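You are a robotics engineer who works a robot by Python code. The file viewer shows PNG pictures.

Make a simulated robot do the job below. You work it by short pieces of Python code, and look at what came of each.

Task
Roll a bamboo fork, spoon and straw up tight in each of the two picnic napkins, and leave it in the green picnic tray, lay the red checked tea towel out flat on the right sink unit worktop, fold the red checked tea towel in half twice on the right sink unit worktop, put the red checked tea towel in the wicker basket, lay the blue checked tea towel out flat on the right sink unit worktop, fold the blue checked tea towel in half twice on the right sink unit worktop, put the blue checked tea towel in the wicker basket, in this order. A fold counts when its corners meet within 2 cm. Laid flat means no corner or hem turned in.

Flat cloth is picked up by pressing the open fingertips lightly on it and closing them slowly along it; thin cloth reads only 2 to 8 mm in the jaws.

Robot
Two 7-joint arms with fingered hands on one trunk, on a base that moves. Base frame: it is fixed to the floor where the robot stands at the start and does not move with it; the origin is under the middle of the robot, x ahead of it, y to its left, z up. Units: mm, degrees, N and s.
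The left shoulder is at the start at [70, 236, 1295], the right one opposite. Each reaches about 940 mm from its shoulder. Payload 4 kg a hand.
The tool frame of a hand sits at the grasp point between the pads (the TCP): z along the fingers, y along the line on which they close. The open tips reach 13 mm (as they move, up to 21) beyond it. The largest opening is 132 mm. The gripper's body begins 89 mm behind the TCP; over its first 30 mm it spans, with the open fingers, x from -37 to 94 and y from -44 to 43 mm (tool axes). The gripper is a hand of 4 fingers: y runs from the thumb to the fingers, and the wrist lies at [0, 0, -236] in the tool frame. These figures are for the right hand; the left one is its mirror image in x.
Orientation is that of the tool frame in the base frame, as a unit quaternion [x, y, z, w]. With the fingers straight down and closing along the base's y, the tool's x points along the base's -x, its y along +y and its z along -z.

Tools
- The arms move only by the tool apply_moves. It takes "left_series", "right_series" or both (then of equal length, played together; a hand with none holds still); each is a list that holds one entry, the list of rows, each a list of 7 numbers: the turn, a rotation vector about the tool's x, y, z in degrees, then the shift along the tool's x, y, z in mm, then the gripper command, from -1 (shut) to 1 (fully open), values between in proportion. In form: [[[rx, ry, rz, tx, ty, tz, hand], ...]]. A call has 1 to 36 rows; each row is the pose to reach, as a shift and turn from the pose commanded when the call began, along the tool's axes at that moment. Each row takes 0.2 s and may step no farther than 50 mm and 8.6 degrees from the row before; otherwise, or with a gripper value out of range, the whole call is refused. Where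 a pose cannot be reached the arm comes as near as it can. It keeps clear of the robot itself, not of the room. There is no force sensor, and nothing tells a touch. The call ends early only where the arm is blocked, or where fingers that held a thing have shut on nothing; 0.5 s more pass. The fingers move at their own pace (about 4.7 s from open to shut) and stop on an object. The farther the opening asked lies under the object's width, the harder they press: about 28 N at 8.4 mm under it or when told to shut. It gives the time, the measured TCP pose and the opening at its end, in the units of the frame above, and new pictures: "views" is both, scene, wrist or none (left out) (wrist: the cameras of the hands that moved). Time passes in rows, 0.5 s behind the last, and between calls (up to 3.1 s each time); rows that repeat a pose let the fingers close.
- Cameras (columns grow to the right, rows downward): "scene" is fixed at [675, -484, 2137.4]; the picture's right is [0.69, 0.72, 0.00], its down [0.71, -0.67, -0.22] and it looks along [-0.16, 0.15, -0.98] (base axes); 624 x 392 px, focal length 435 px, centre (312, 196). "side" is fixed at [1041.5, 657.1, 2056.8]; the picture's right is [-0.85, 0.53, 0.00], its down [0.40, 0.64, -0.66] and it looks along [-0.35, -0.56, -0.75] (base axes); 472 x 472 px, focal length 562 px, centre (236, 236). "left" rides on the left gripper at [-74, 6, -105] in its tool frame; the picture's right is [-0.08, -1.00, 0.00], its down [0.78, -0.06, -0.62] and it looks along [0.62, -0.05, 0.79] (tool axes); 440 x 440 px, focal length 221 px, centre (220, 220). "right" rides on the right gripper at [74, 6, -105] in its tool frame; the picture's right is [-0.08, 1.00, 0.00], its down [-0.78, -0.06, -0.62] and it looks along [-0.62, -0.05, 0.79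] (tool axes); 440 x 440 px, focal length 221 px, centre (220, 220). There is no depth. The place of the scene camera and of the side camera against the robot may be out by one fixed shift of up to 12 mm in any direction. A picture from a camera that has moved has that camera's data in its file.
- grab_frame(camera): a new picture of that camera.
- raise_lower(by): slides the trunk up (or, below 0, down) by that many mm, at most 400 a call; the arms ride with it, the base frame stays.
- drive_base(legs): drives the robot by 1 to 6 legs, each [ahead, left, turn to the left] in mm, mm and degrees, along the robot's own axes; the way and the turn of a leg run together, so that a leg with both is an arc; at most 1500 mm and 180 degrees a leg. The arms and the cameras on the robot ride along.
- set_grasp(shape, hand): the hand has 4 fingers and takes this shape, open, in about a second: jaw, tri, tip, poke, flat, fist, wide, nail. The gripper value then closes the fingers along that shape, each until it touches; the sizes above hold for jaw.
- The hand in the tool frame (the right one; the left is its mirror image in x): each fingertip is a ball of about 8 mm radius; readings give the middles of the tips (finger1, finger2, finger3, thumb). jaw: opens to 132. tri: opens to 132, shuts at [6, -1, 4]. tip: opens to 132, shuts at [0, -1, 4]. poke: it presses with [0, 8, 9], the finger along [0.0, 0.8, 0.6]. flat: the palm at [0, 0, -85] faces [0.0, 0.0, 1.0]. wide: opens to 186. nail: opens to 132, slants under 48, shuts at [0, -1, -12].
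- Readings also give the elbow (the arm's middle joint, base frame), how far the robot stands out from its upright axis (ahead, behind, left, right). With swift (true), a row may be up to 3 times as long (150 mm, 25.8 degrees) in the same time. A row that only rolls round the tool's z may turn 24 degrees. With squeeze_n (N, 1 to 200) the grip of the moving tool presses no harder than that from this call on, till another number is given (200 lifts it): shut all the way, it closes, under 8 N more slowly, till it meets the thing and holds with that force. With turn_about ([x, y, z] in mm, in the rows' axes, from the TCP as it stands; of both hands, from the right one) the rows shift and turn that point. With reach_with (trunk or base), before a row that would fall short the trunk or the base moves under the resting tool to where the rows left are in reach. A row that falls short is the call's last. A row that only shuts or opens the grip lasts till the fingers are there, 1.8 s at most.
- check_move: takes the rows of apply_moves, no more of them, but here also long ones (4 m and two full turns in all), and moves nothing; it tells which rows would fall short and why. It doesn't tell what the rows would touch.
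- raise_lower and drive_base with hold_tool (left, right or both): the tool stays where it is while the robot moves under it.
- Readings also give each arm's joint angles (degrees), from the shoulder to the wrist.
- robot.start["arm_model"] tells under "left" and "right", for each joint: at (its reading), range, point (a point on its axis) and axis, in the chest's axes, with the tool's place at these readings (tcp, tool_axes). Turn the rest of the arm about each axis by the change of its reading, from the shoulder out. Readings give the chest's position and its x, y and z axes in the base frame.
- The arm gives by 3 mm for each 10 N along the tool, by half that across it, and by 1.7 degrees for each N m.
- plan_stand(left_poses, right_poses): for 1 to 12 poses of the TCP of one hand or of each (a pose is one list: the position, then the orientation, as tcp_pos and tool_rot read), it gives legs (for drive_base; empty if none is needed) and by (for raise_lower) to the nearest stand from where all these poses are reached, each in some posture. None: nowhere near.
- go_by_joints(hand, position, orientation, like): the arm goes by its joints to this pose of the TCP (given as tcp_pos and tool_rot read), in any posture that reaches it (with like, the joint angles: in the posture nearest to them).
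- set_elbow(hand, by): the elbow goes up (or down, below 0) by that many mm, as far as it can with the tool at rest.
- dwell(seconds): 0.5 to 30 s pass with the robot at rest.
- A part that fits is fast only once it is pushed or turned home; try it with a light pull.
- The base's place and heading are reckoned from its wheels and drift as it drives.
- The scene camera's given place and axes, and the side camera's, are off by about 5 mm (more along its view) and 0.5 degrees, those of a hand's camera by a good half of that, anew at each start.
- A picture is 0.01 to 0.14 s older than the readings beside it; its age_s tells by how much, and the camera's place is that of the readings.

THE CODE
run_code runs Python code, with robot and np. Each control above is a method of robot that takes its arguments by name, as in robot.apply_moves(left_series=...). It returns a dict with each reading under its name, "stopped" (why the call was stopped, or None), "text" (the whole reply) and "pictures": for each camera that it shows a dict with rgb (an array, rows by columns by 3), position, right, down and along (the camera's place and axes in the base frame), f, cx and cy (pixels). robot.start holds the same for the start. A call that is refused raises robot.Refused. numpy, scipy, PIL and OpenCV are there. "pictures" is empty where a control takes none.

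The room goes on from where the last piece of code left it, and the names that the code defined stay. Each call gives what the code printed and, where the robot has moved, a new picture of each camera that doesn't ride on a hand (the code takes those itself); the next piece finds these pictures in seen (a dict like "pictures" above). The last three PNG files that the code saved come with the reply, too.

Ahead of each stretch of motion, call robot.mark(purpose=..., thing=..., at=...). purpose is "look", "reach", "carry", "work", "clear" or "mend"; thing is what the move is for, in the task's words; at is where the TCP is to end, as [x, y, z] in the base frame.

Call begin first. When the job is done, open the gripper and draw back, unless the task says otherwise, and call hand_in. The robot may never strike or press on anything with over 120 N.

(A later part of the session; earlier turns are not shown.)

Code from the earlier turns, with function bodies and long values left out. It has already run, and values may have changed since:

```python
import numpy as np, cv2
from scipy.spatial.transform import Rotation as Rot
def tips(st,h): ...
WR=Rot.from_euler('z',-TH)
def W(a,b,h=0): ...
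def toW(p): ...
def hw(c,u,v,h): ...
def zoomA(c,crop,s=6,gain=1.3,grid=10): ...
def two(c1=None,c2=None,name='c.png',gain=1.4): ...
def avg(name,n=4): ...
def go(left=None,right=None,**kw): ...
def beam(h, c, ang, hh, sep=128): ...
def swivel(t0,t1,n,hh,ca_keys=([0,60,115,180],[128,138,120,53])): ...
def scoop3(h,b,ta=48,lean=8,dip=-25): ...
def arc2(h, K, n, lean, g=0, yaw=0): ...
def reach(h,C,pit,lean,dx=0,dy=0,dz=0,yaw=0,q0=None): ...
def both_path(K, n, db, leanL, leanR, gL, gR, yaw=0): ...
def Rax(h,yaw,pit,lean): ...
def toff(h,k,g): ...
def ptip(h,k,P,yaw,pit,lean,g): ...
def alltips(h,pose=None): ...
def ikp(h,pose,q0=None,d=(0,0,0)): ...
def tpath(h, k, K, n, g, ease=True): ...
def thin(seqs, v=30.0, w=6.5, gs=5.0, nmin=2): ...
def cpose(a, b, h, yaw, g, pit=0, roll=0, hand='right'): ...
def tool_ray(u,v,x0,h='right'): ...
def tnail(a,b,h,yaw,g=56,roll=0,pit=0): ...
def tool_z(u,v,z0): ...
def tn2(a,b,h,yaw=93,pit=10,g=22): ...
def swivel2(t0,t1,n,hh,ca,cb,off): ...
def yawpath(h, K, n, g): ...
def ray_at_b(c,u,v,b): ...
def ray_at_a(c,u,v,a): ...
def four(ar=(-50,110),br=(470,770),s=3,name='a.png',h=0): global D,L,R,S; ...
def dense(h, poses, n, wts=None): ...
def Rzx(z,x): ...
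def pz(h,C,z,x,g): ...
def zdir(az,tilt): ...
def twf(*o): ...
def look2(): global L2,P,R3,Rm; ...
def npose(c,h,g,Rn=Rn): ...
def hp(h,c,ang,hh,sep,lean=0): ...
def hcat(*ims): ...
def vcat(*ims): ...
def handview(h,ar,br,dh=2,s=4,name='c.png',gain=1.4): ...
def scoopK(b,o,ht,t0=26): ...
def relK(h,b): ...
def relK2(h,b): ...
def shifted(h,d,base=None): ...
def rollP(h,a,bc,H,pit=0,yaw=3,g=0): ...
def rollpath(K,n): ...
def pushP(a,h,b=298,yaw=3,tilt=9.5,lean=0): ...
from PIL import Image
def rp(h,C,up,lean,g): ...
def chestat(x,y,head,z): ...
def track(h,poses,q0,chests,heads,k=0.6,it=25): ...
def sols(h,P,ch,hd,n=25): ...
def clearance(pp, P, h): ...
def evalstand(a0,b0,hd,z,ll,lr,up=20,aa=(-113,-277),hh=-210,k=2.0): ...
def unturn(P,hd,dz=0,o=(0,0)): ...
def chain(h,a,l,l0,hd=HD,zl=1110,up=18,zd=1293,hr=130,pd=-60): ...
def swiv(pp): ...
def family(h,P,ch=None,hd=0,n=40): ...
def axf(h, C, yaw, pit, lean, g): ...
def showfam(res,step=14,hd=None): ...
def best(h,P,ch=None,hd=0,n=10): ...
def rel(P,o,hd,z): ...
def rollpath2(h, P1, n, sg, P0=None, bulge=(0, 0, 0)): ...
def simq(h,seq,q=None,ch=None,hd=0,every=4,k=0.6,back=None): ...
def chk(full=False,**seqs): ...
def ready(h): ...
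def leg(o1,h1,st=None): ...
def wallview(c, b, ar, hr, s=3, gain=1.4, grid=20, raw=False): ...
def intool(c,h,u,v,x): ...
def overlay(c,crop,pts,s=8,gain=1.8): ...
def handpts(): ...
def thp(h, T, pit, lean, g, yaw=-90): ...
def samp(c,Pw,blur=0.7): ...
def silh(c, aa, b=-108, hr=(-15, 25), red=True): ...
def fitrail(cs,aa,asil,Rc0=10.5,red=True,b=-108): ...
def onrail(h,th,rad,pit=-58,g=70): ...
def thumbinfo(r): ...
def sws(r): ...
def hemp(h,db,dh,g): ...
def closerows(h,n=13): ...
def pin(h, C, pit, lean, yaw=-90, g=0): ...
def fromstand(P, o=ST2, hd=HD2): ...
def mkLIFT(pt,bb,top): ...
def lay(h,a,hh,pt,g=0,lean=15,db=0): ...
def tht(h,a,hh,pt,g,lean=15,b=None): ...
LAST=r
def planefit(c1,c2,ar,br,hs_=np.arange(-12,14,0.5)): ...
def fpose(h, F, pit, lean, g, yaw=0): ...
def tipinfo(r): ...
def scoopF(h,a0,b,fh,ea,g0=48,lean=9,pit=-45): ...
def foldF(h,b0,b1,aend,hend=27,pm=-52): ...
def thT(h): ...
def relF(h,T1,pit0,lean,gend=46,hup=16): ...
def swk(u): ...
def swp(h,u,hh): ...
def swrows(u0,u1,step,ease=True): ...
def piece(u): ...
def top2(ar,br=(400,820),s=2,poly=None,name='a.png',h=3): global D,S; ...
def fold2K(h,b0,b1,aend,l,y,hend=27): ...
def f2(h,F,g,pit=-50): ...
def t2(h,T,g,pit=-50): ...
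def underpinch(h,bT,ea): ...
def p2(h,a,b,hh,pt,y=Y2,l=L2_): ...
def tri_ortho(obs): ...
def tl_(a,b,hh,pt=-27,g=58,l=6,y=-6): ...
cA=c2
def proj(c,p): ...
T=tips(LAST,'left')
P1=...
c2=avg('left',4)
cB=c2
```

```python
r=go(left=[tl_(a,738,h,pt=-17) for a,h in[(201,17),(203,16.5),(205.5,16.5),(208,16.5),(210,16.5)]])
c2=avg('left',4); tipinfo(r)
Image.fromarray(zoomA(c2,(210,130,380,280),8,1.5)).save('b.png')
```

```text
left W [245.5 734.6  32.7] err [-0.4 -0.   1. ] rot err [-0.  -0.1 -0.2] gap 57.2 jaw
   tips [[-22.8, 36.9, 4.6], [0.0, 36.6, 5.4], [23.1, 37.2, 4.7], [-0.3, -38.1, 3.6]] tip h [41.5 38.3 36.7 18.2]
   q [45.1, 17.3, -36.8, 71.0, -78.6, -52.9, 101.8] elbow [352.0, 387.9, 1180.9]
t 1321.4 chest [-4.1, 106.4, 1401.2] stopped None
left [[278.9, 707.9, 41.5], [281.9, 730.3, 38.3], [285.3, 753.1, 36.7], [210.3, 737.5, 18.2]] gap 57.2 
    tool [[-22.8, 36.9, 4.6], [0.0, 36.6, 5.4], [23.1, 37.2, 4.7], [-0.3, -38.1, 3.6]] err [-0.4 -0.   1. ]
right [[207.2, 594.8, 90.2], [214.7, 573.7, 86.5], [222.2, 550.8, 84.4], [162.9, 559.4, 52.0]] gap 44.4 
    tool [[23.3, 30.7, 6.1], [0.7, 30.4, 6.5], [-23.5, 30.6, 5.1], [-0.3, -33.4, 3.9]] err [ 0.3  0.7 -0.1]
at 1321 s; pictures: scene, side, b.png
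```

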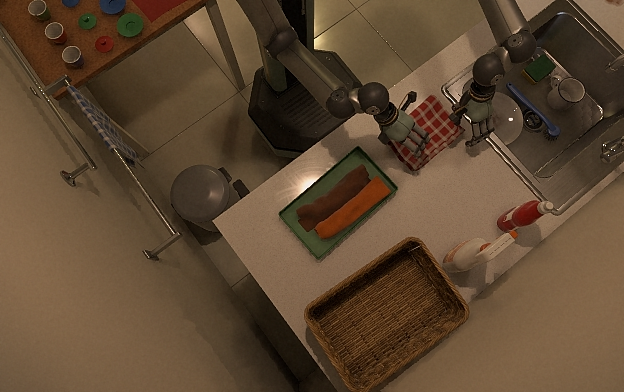

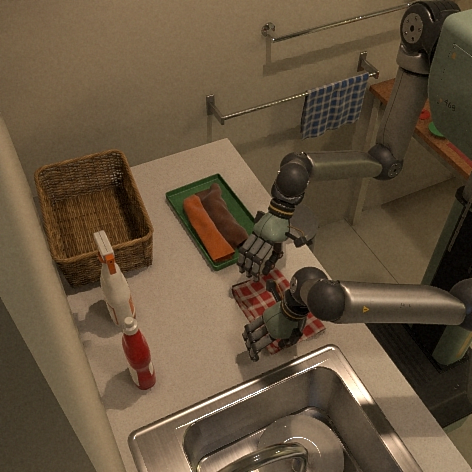

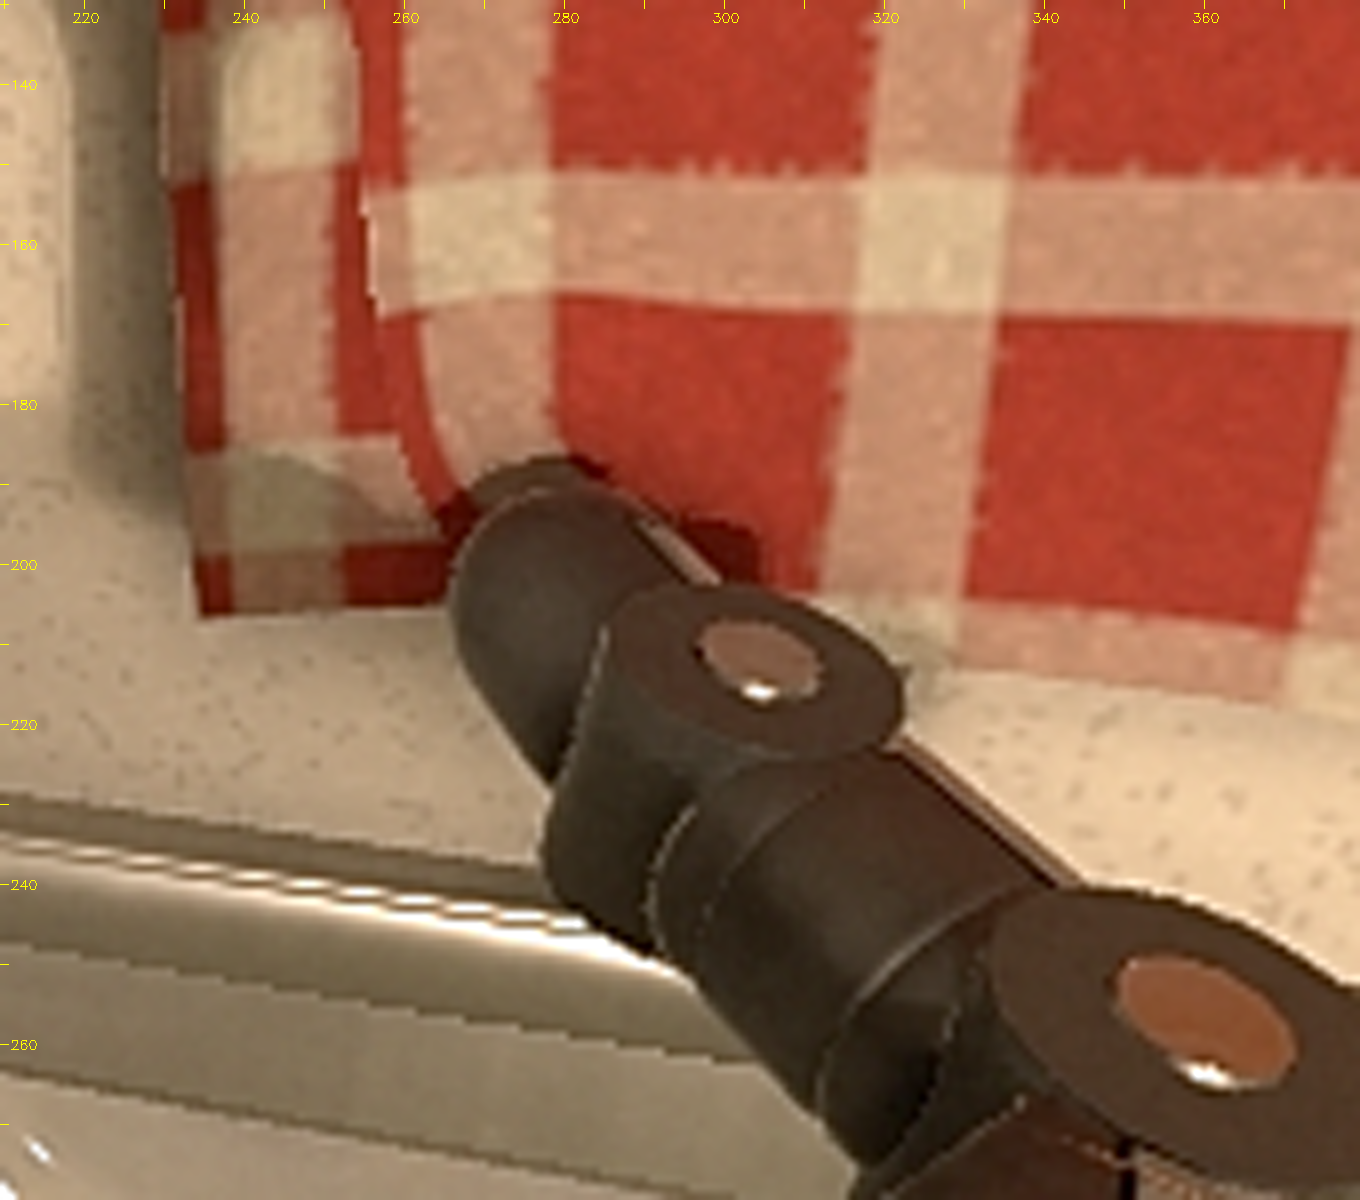

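```python
r=go(left=[tl_(a,738.5,h,pt=-17) for a,h in[(212,16.5),(214.5,16.5),(217,16.5),(219,16.5)]])
c2=avg('left',4); cC=c2
Image.fromarray(zoomA(c2,(210,130,380,280),8,1.5)).save('b.png')
```

```text
left W [253.8 735.1  31.9] err [-1.2 -0.   0.2] rot err [ 0.   0.  -0.1] gap 57.2 jaw
   tips [[-22.8, 36.9, 4.6], [0.0, 36.6, 5.4], [23.1, 37.2, 4.7], [-0.3, -38.1, 3.6]] tip h [40.6 37.5 36.  17.4]
   q [46.1, 16.9, -37.1, 68.7, -77.2, -52.5, 99.9] elbow [356.1, 385.2, 1185.1]
t 1322.4 chest [-4.1, 106.4, 1401.2] stopped None
at 1322 s; pictures: scene, side, b.png
```

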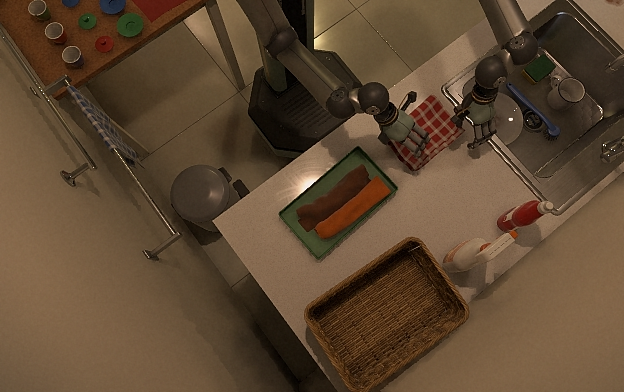

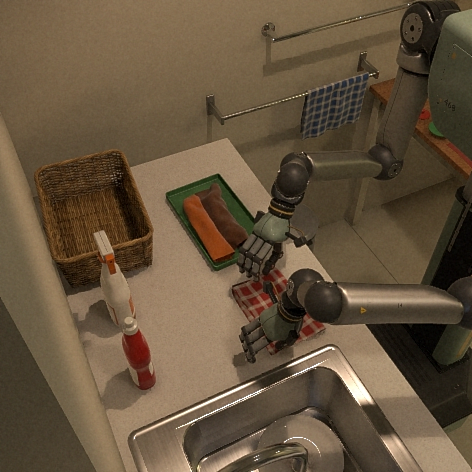

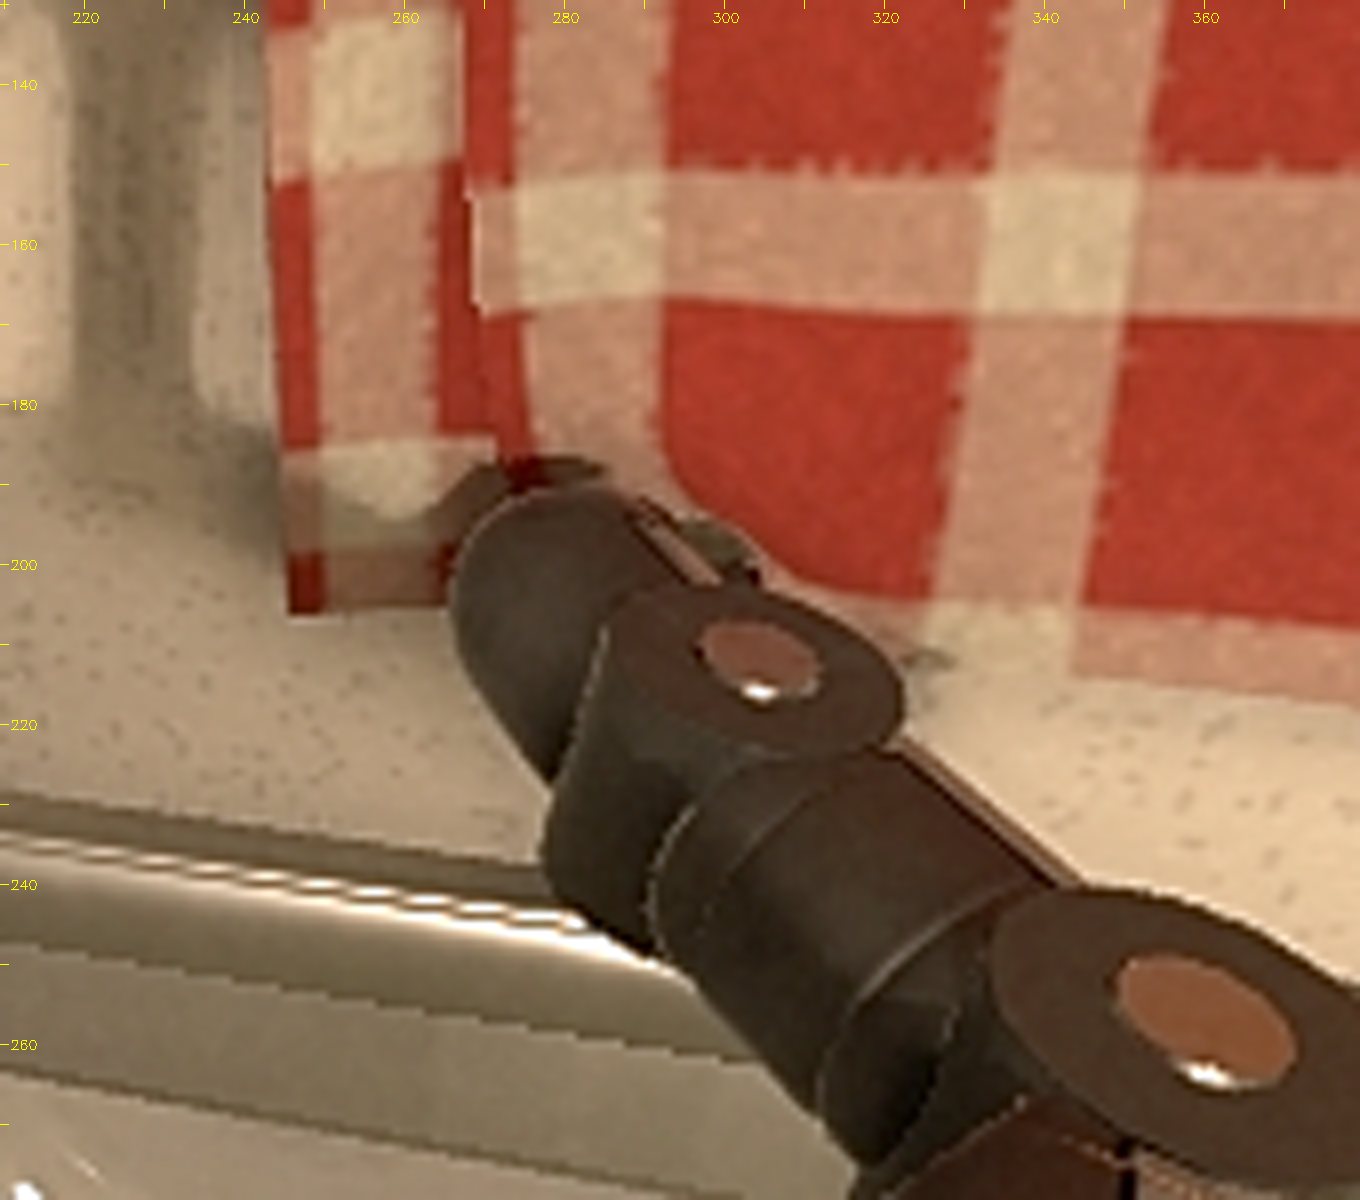

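```python
r=go(left=[tl_(219.5,738.5,20,pt=-17),tl_(220,740,26,pt=-17),tl_(219,750,30,pt=-17),tl_(217,762,29,pt=-17),tl_(215,768,27,pt=-17)])
c2=avg('left',4); cD=c2
Image.fromarray(zoomA(c2,(230,90,400,240),8,1.5)).save('b.png')
```

```text
left W [250.6 764.6  42.9] err [-0.4 -0.1  0.7] rot err [-0.1 -0.  -0.1] gap 57.2 jaw
   tips [[-22.8, 36.9, 4.6], [0.0, 36.6, 5.4], [23.1, 37.2, 4.7], [-0.3, -38.1, 3.6]] tip h [51.7 48.5 47.  28.3]
   q [47.0, 21.5, -38.6, 72.0, -79.8, -48.4, 103.0] elbow [357.1, 411.0, 1194.0]
t 1323.9 chest [-4.1, 106.6, 1401.5] stopped None
at 1324 s; pictures: scene, side, b.png
```

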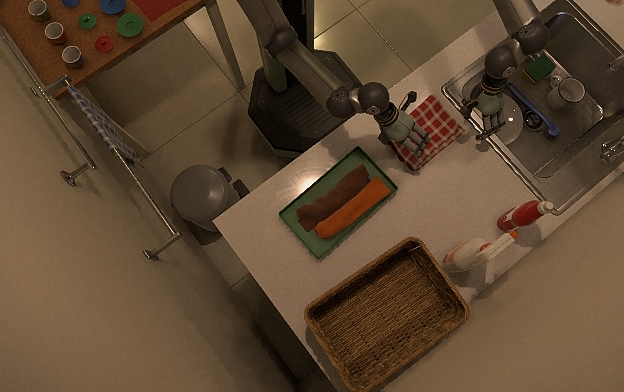

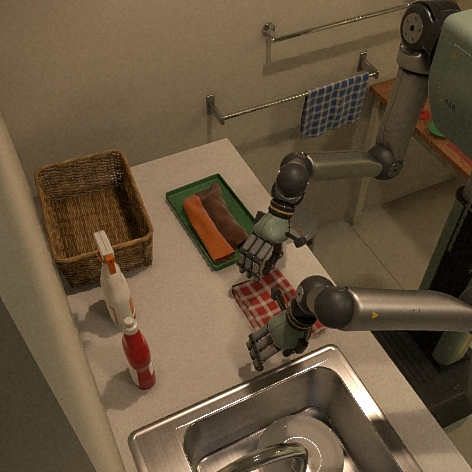

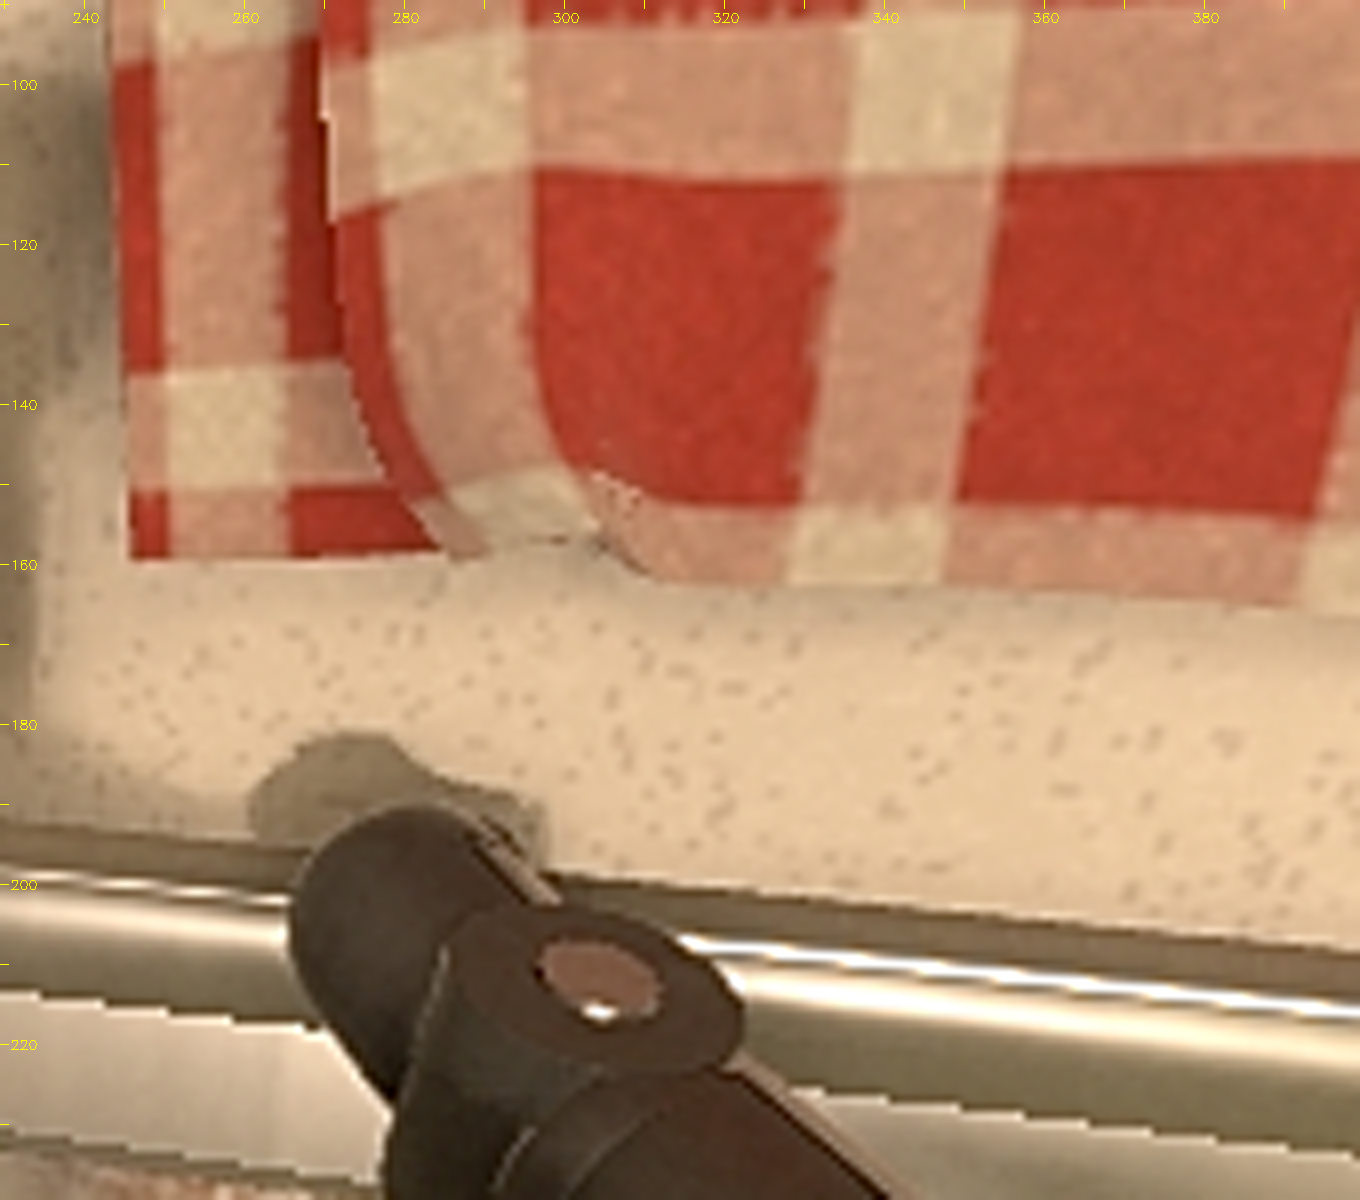

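```python
print(toW(cD['position']).round(1))
for nm,(u,v) in dict(C=(245.7,159.3),Dtip=(286,159.5),Dedge=(271,117),Cedge=(243.5,98),kink=(303,156.5),hem=(312,162),s2hem=(349,152.5),s2in=(334.5,112),s1in=(296,110.5)).items():
    print(nm,[hw(cD,u,v,h)[:2].tolist() for h in(4,8,12,16)])
for nm,p,q in [('C',(245.5,206),(245.7,159.3)),('sq2',(345,205),(349,152.5)),('s2in',(331.5,169),(334.5,112)),('s1in',(292.5,166.5),(296,110.5)),('edge',(269.5,169),(271,117.3)),('Cx',(244.5,185.5),(245,136.5)),('s2h',(326,204),(329.7,152.5))]:
    print(nm,twf((cC,*p),(cD,*q)))
top2((160,280),(680,800),s=7,h=8)
Image.fromarray(zoomA(avg('left',8),(265,125,335,175),20,1.5)).save('b.png')
```

```text
[216.9 705.2 151. ]
C [[243.7, 745.3], [242.9, 744.2], [242.2, 743.1], [241.5, 742.0]]
Dtip [[217.7, 744.0], [217.7, 743.0], [217.7, 741.9], [217.7, 740.9]]
Dedge [[229.4, 719.4], [229.1, 719.0], [228.7, 718.7], [228.4, 718.3]]
Cedge [[246.3, 709.3], [245.5, 709.2], [244.7, 709.1], [243.9, 709.0]]
kink [[207.9, 741.6], [208.1, 740.6], [208.3, 739.6], [208.6, 738.6]]
hem [[202.1, 744.7], [202.5, 743.6], [202.9, 742.6], [203.3, 741.5]]
s2hem [[183.0, 738.0], [183.9, 737.1], [184.8, 736.2], [185.8, 735.4]]
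s2in [[195.4, 716.8], [196.0, 716.4], [196.6, 716.1], [197.2, 715.8]]
s1in [[215.7, 716.0], [215.7, 715.7], [215.8, 715.4], [215.8, 715.1]]
C (array([243.9, 745.4,   3.6]), [0.2, 0.2])
sq2 (array([1.824e+02, 7.389e+02, 4.000e-01]), [0.2, 0.2])
s2in (array([ 1.948e+02,  7.171e+02, -3.000e-01]), [0.0, 0.0])
s1in (array([216.2, 716.2,   2.5]), [0.6, 0.6])
edge (array([230.3, 720.3,  -3. ]), [0.3, 0.3])
Cx (array([245.5, 731.4,   1.4]), [0.3, 0.3])
s2h (array([1.931e+02, 7.393e+02, 7.000e-01]), [0.3, 0.3])
at 1324 s; pictures: a.png, b.png
```

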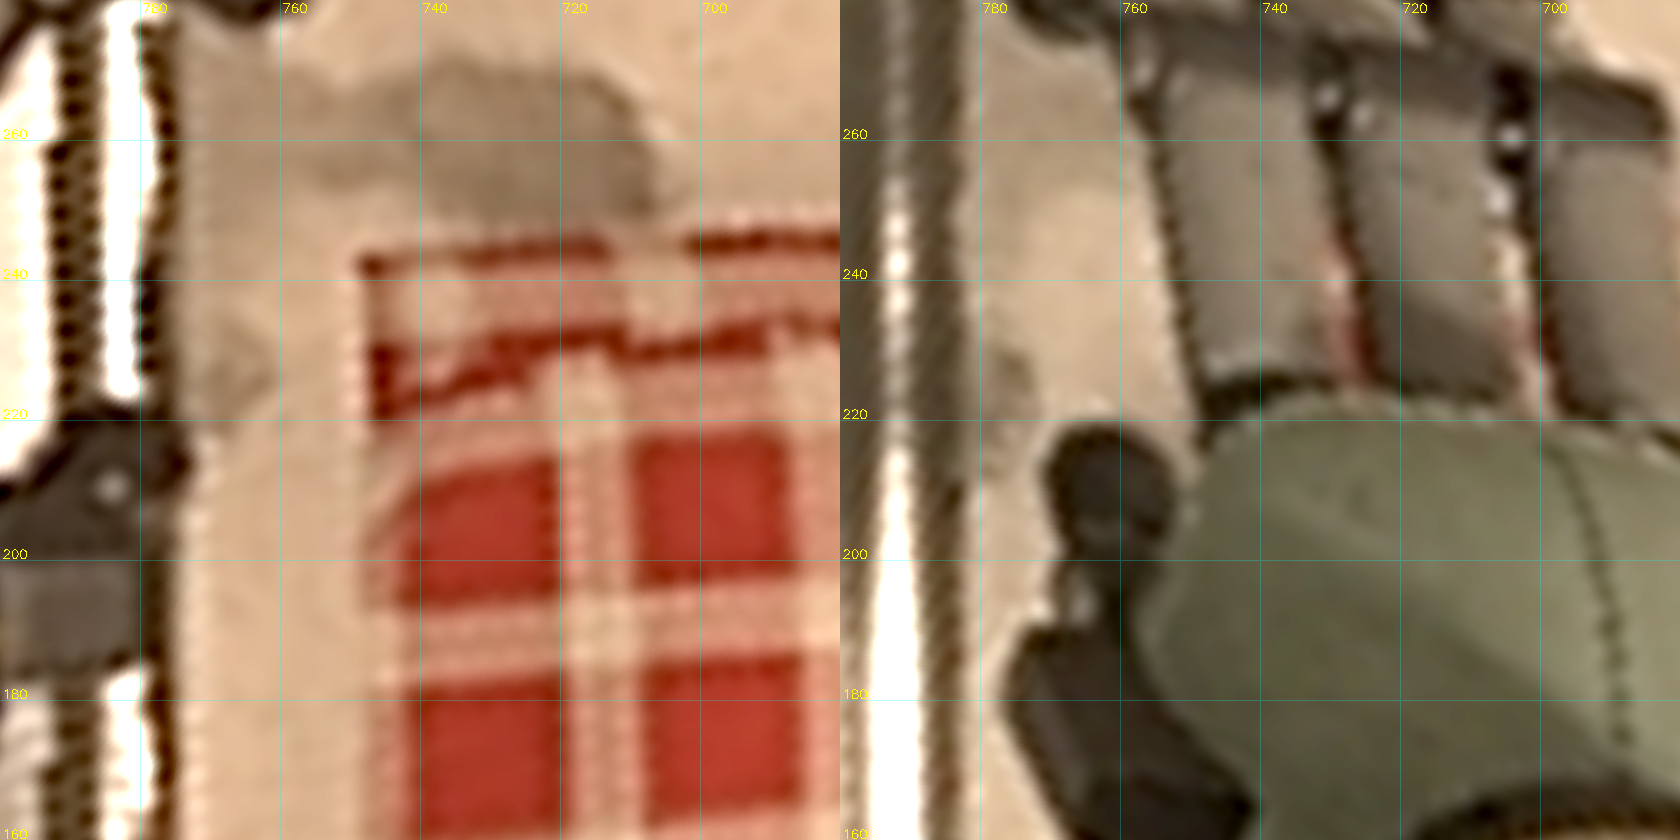

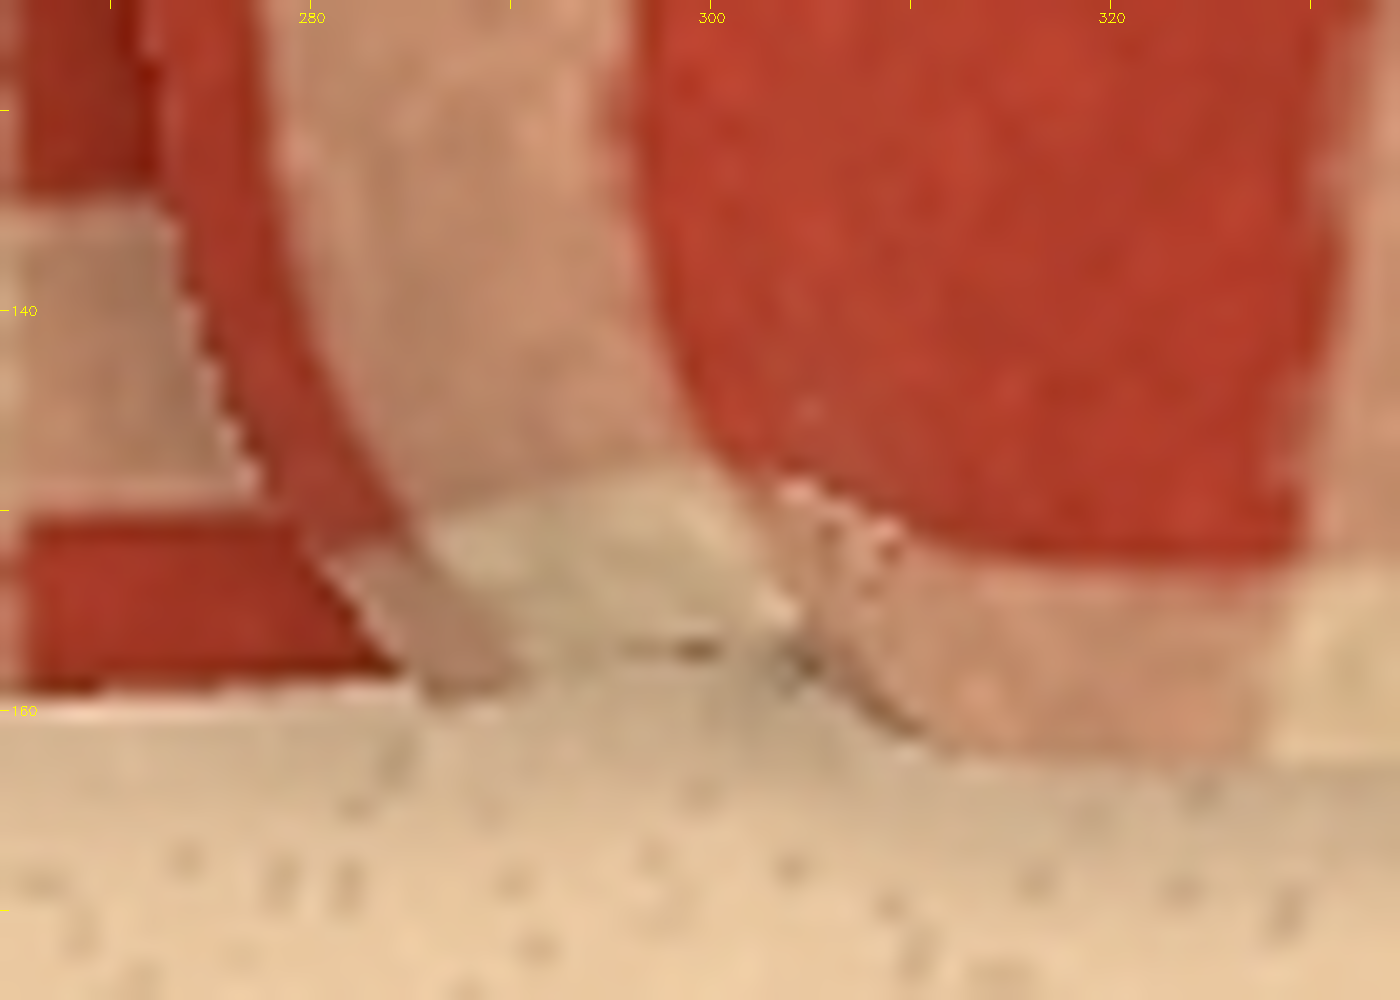

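```python
P1=dense('left',[tl_(213,752,28,pt=-17),tl_(212,742.5,22,pt=-17)],5)+[tl_(a,742,h,pt=-17) for a,h in[(212,18),(212,15),(213.5,14.5),(215.5,14.5),(217.5,14.5),(219.5,14.5)]]
r=go(left=P1)
c2=avg('left',4); cE=c2
Image.fromarray(zoomA(c2,(210,130,380,280),8,1.5)).save('b.png')
```

```text
left W [255.1 738.6  30.5] err [-0.4 -0.1  0.8] rot err [-0.  -0.1 -0.2] gap 57.2 jaw
   tips [[-22.8, 36.9, 4.6], [0.0, 36.6, 5.4], [23.1, 37.2, 4.7], [-0.3, -38.1, 3.6]] tip h [39.3 36.1 34.5 16. ]
   q [50.9, 20.9, -48.2, 69.4, -74.4, -44.0, 105.2] elbow [369.0, 403.0, 1208.1]
t 1326.4 chest [-4.1, 106.5, 1401.0] stopped None
at 1326 s; pictures: scene, side, b.png
```

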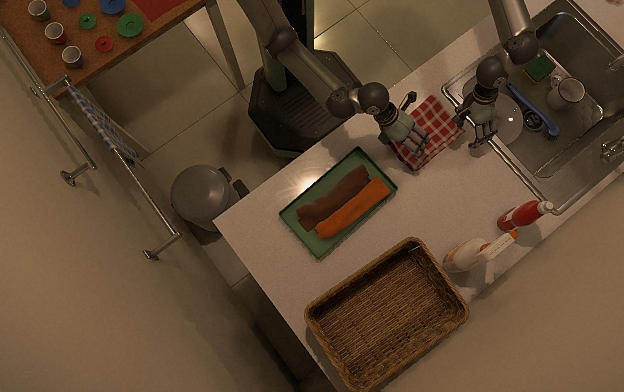

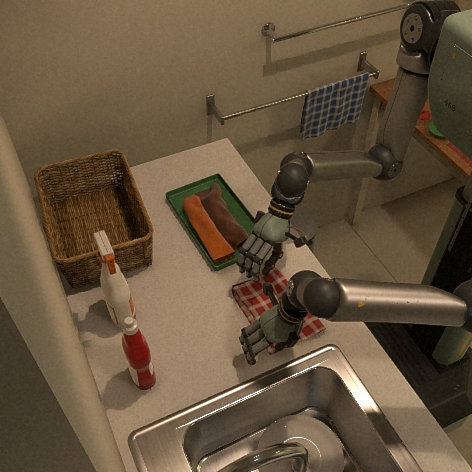

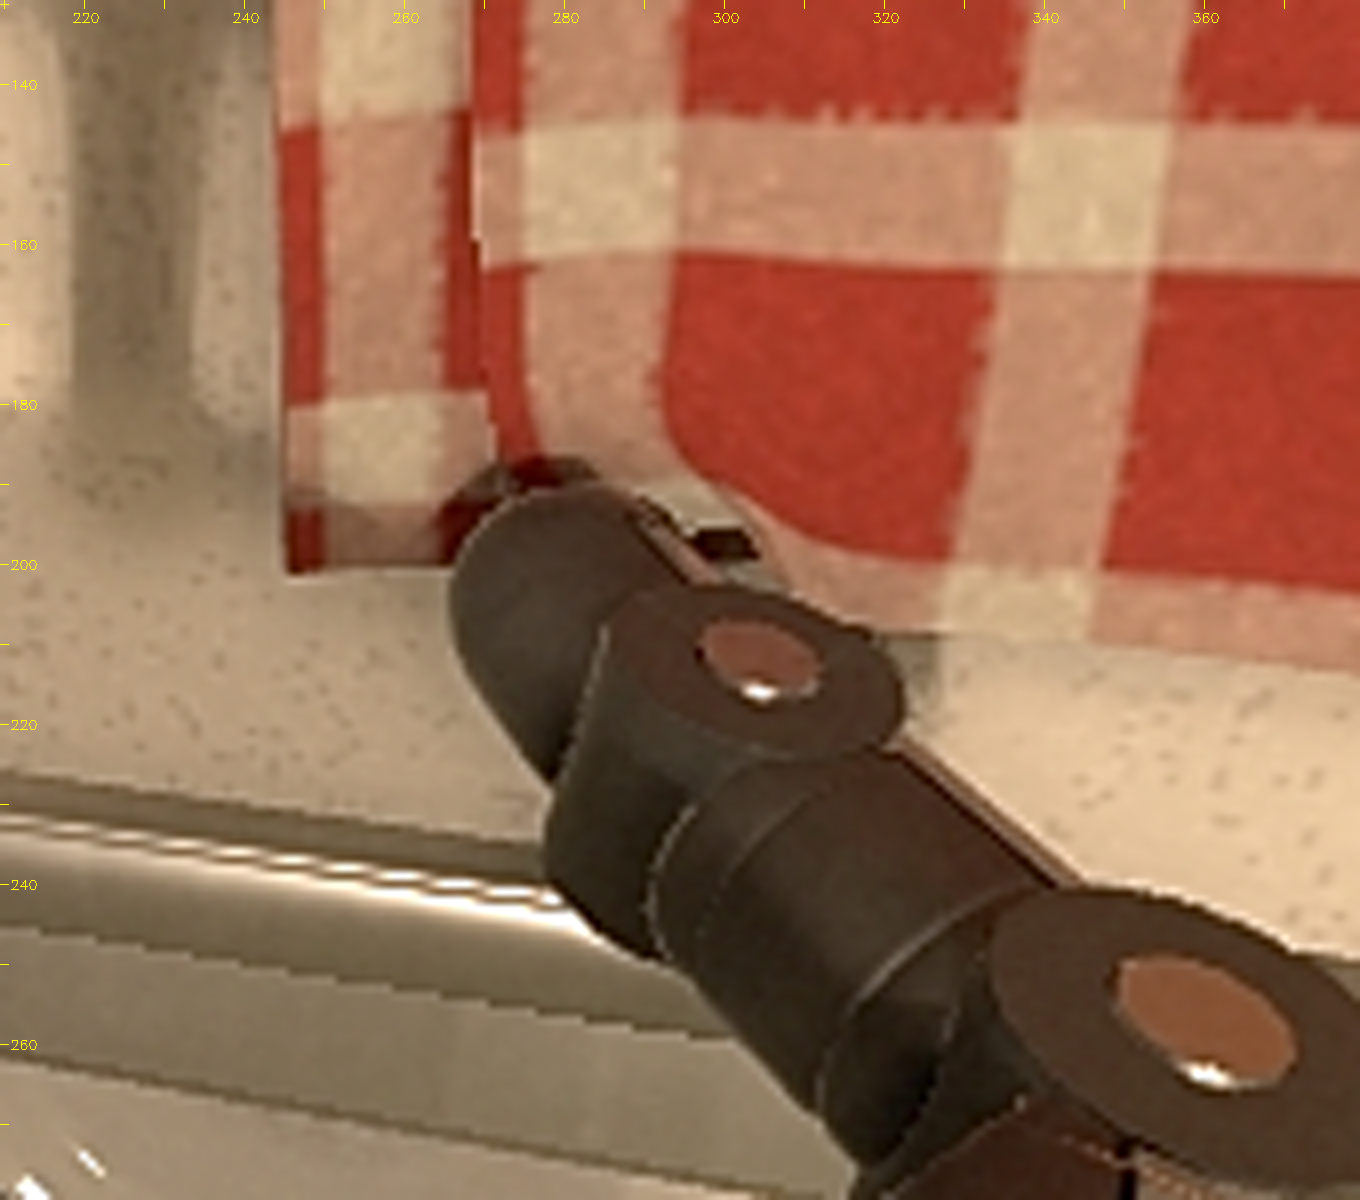

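```python
P1=[tl_(a,b,h,pt=-17) for a,b,h in[(219,742,18),(215,741.5,19),(213,741,17),(213,741,13.5),(213,741,11.5),(215,741,11.3),(217,741,11.3),(219,741.3,11.3),(221,741.5,11.3)]]
r=go(left=P1)
c2=avg('left',4); cE=c2
Image.fromarray(zoomA(c2,(210,130,380,280),8,1.5)).save('b.png')
```

```text
left W [256.4 738.   28.2] err [-0.6 -0.1  1.7] rot err [ 0.2 -0.2 -0. ] gap 57.9 jaw
   tips [[-22.8, 36.9, 4.6], [0.0, 36.6, 5.4], [23.1, 37.2, 4.7], [0.8, -39.5, 3.4]] tip h [36.9 33.7 32.1 13.4]
   q [51.0, 20.6, -48.3, 68.6, -73.8, -43.9, 104.4] elbow [369.8, 401.0, 1207.0]
t 1328.7 chest [-4.5, 106.5, 1401.0] stopped None
at 1329 s; pictures: scene, side, b.png
```

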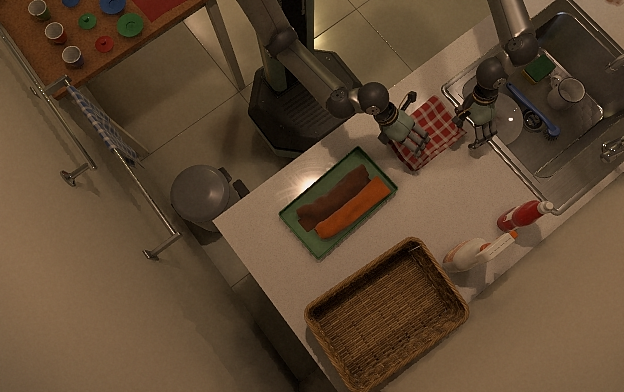

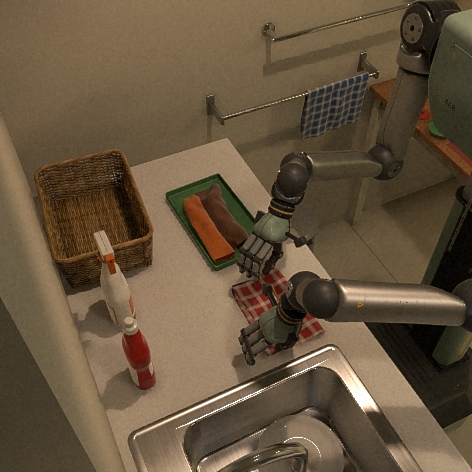

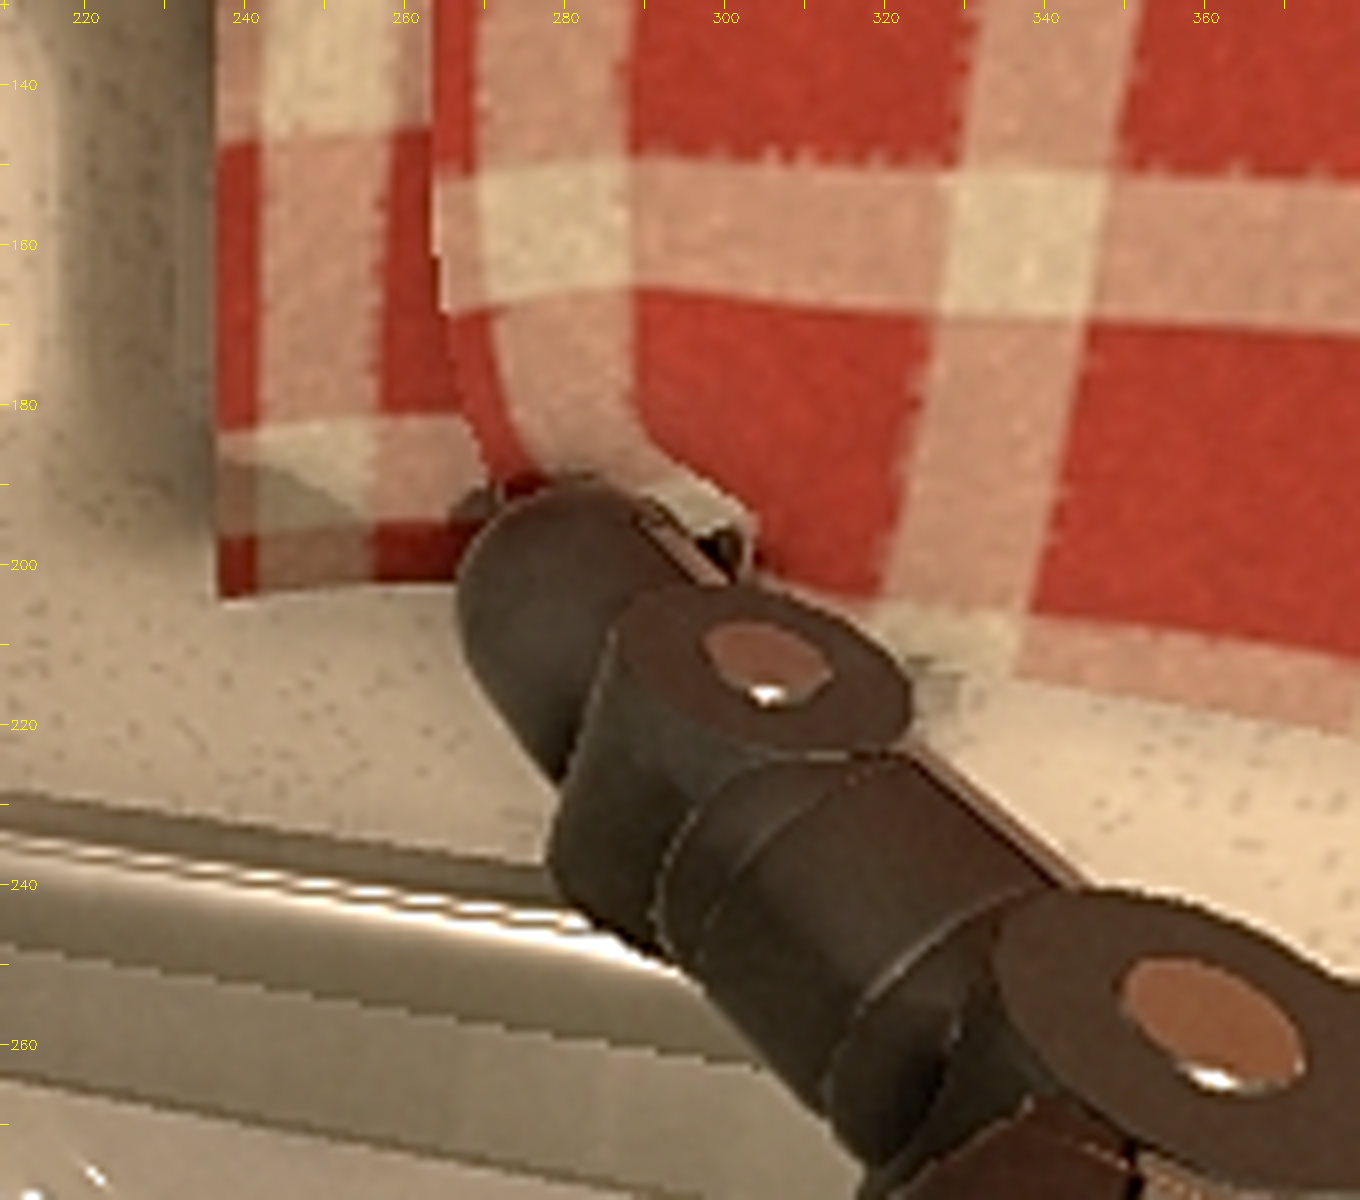

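```python
P1=[tl_(221,741.5,15,pt=-17),tl_(223,742,21,pt=-17)]+[tl_(a,b,h,pt=p,l=l) for a,b,h,p,l in[(226,748,27,-19,4),(226,762,28,-22,0),(222,778,26,-25,-4),(218,790,24,-28,-8),(215,798,22,-30,-10)]]
r=go(left=P1)
c2=avg('left',6); cF=c2; print(toW(cF['position']).round(1))
u,v=proj(cF,W(220,742,9)); u=int(u); v=int(v); print(u,v)
Image.fromarray(zoomA(c2,(u-55,max(v-50,0),u+55,v+30),14,1.5)).save('b.png')
```

```text
left W [245.7 794.4  45.9] err [-0.8  0.4  1. ] rot err [ 0.1 -0.   0.3] gap 58.1 jaw
   tips [[-22.8, 36.9, 4.6], [0.0, 36.6, 5.4], [23.1, 37.2, 4.7], [0.8, -39.5, 3.4]] tip h [56.9 59.5 64.  23.4]
   q [46.3, 28.4, -54.0, 87.4, -68.8, -63.6, 112.7] elbow [344.8, 445.9, 1195.1]
t 1330.4 chest [-4.6, 107.1, 1400.9] stopped None
[196.  707.9 126.1]
304 99
at 1330 s; pictures: scene, side, b.png
```

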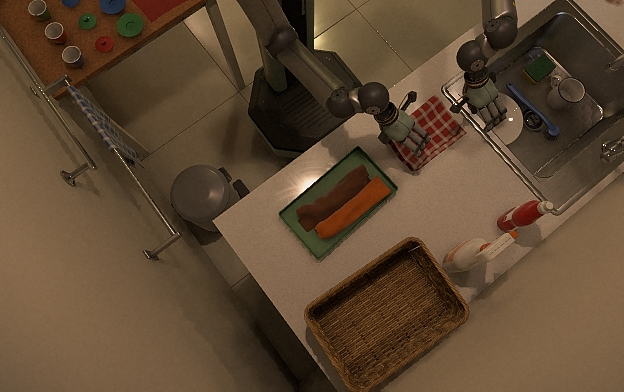

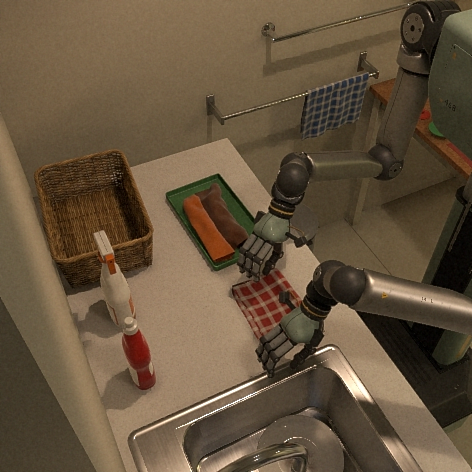

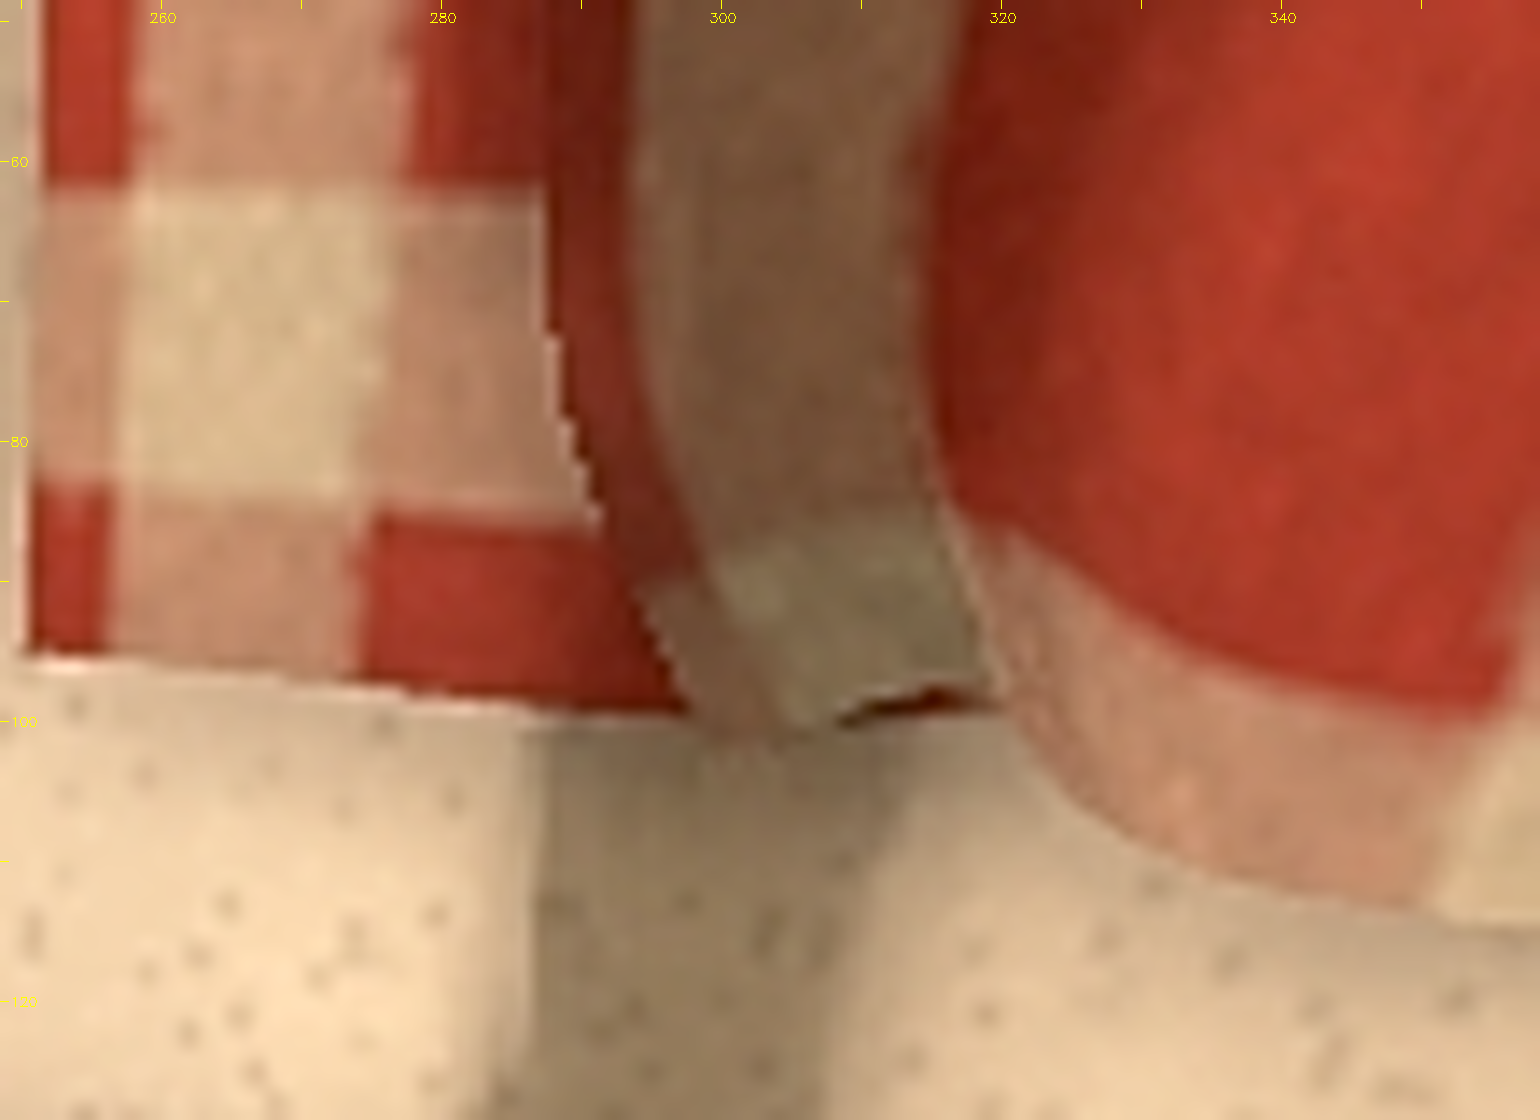

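```python
for nm,(u,v) in dict(C=(250.5,95),Dtip=(300,102),kink=(319,98),hem2=(351,113),w0=(287.5,63)).items():
    print(nm,[hw(cF,u,v,h)[:2].tolist() for h in(6,8,12)])
def spread(T,hF,dirdeg,g,lam):
    # left hand: thumb tip at T, inner finger on the line at dirdeg from +a at height hF
    t=np.array([0,-g/2-10,4.]); f=np.array([-23,g/2+8,5.]); d=f-t; L=np.linalg.norm(d); d/=L
    dz=hF-T[2]; hl=np.sqrt(L*L-dz*dz); D_=np.array([hl*np.cos(np.radians(dirdeg)),hl*np.sin(np.radians(dirdeg)),dz])/L
    def fr(d,z): z=z-d*(z@d); z/=np.linalg.norm(z); return np.c_[d,np.cross(z,d),z]
    R=Rot.from_matrix(fr(D_,np.array([0,0,-1.]))@fr(d,np.array([0,0,1.])).T); R=Rot.from_rotvec(D_*np.radians(lam))*R
    R=WR*R; return (W(*T)-R.apply(t),R,float(g))
def alltips(p,h='left'):
    g=p[2]; s=-1 if h=='left' else 1
    return toW(p[0]+p[1].apply([[23*s,g/2+8,5],[0,g/2+8,5],[-23*s,g/2+8,5],[0,-g/2-10,4]])).round(1).tolist()
for lam in(0,8,16):
    p=spread((165,738,13),14.5,3,35,lam); print(lam,alltips(p),chk(left=dense('left',[p],10)))
print(robot.start['arm_model']['left'] if 0 else [j['range'] for j in robot.start['arm_model']['left']['joints']] if 'joints' in robot.start['arm_model']['left'] else robot.start['arm_model']['left'].keys())
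```

```text
C [[249.0, 744.7], [248.2, 744.0], [246.4, 742.8]]
Dtip [[222.6, 744.4], [222.1, 743.8], [221.3, 742.6]]
kink [[214.4, 741.5], [214.1, 741.0], [213.5, 739.8]]
hem2 [[199.1, 745.7], [199.0, 745.1], [198.9, 743.8]]
w0 [[231.9, 729.3], [231.3, 729.0], [230.1, 728.3]]
0 [[222.7, 741.0, 14.5], [212.4, 761.6, 14.1], [202.2, 782.2, 13.7], [165.0, 738.0, 13.0]] OK
8 [[222.7, 741.0, 14.5], [212.4, 761.4, 17.0], [202.1, 781.8, 19.6], [165.0, 738.0, 13.0]] OK
16 [[222.7, 741.0, 14.5], [212.3, 760.8, 19.9], [202.0, 780.6, 25.3], [165.0, 738.0, 13.0]] OK
dict_keys(['at', 'range', 'point', 'axis', 'slides', 'tcp', 'tool_axes'])
at 1330 s; pictures: scene, side
```

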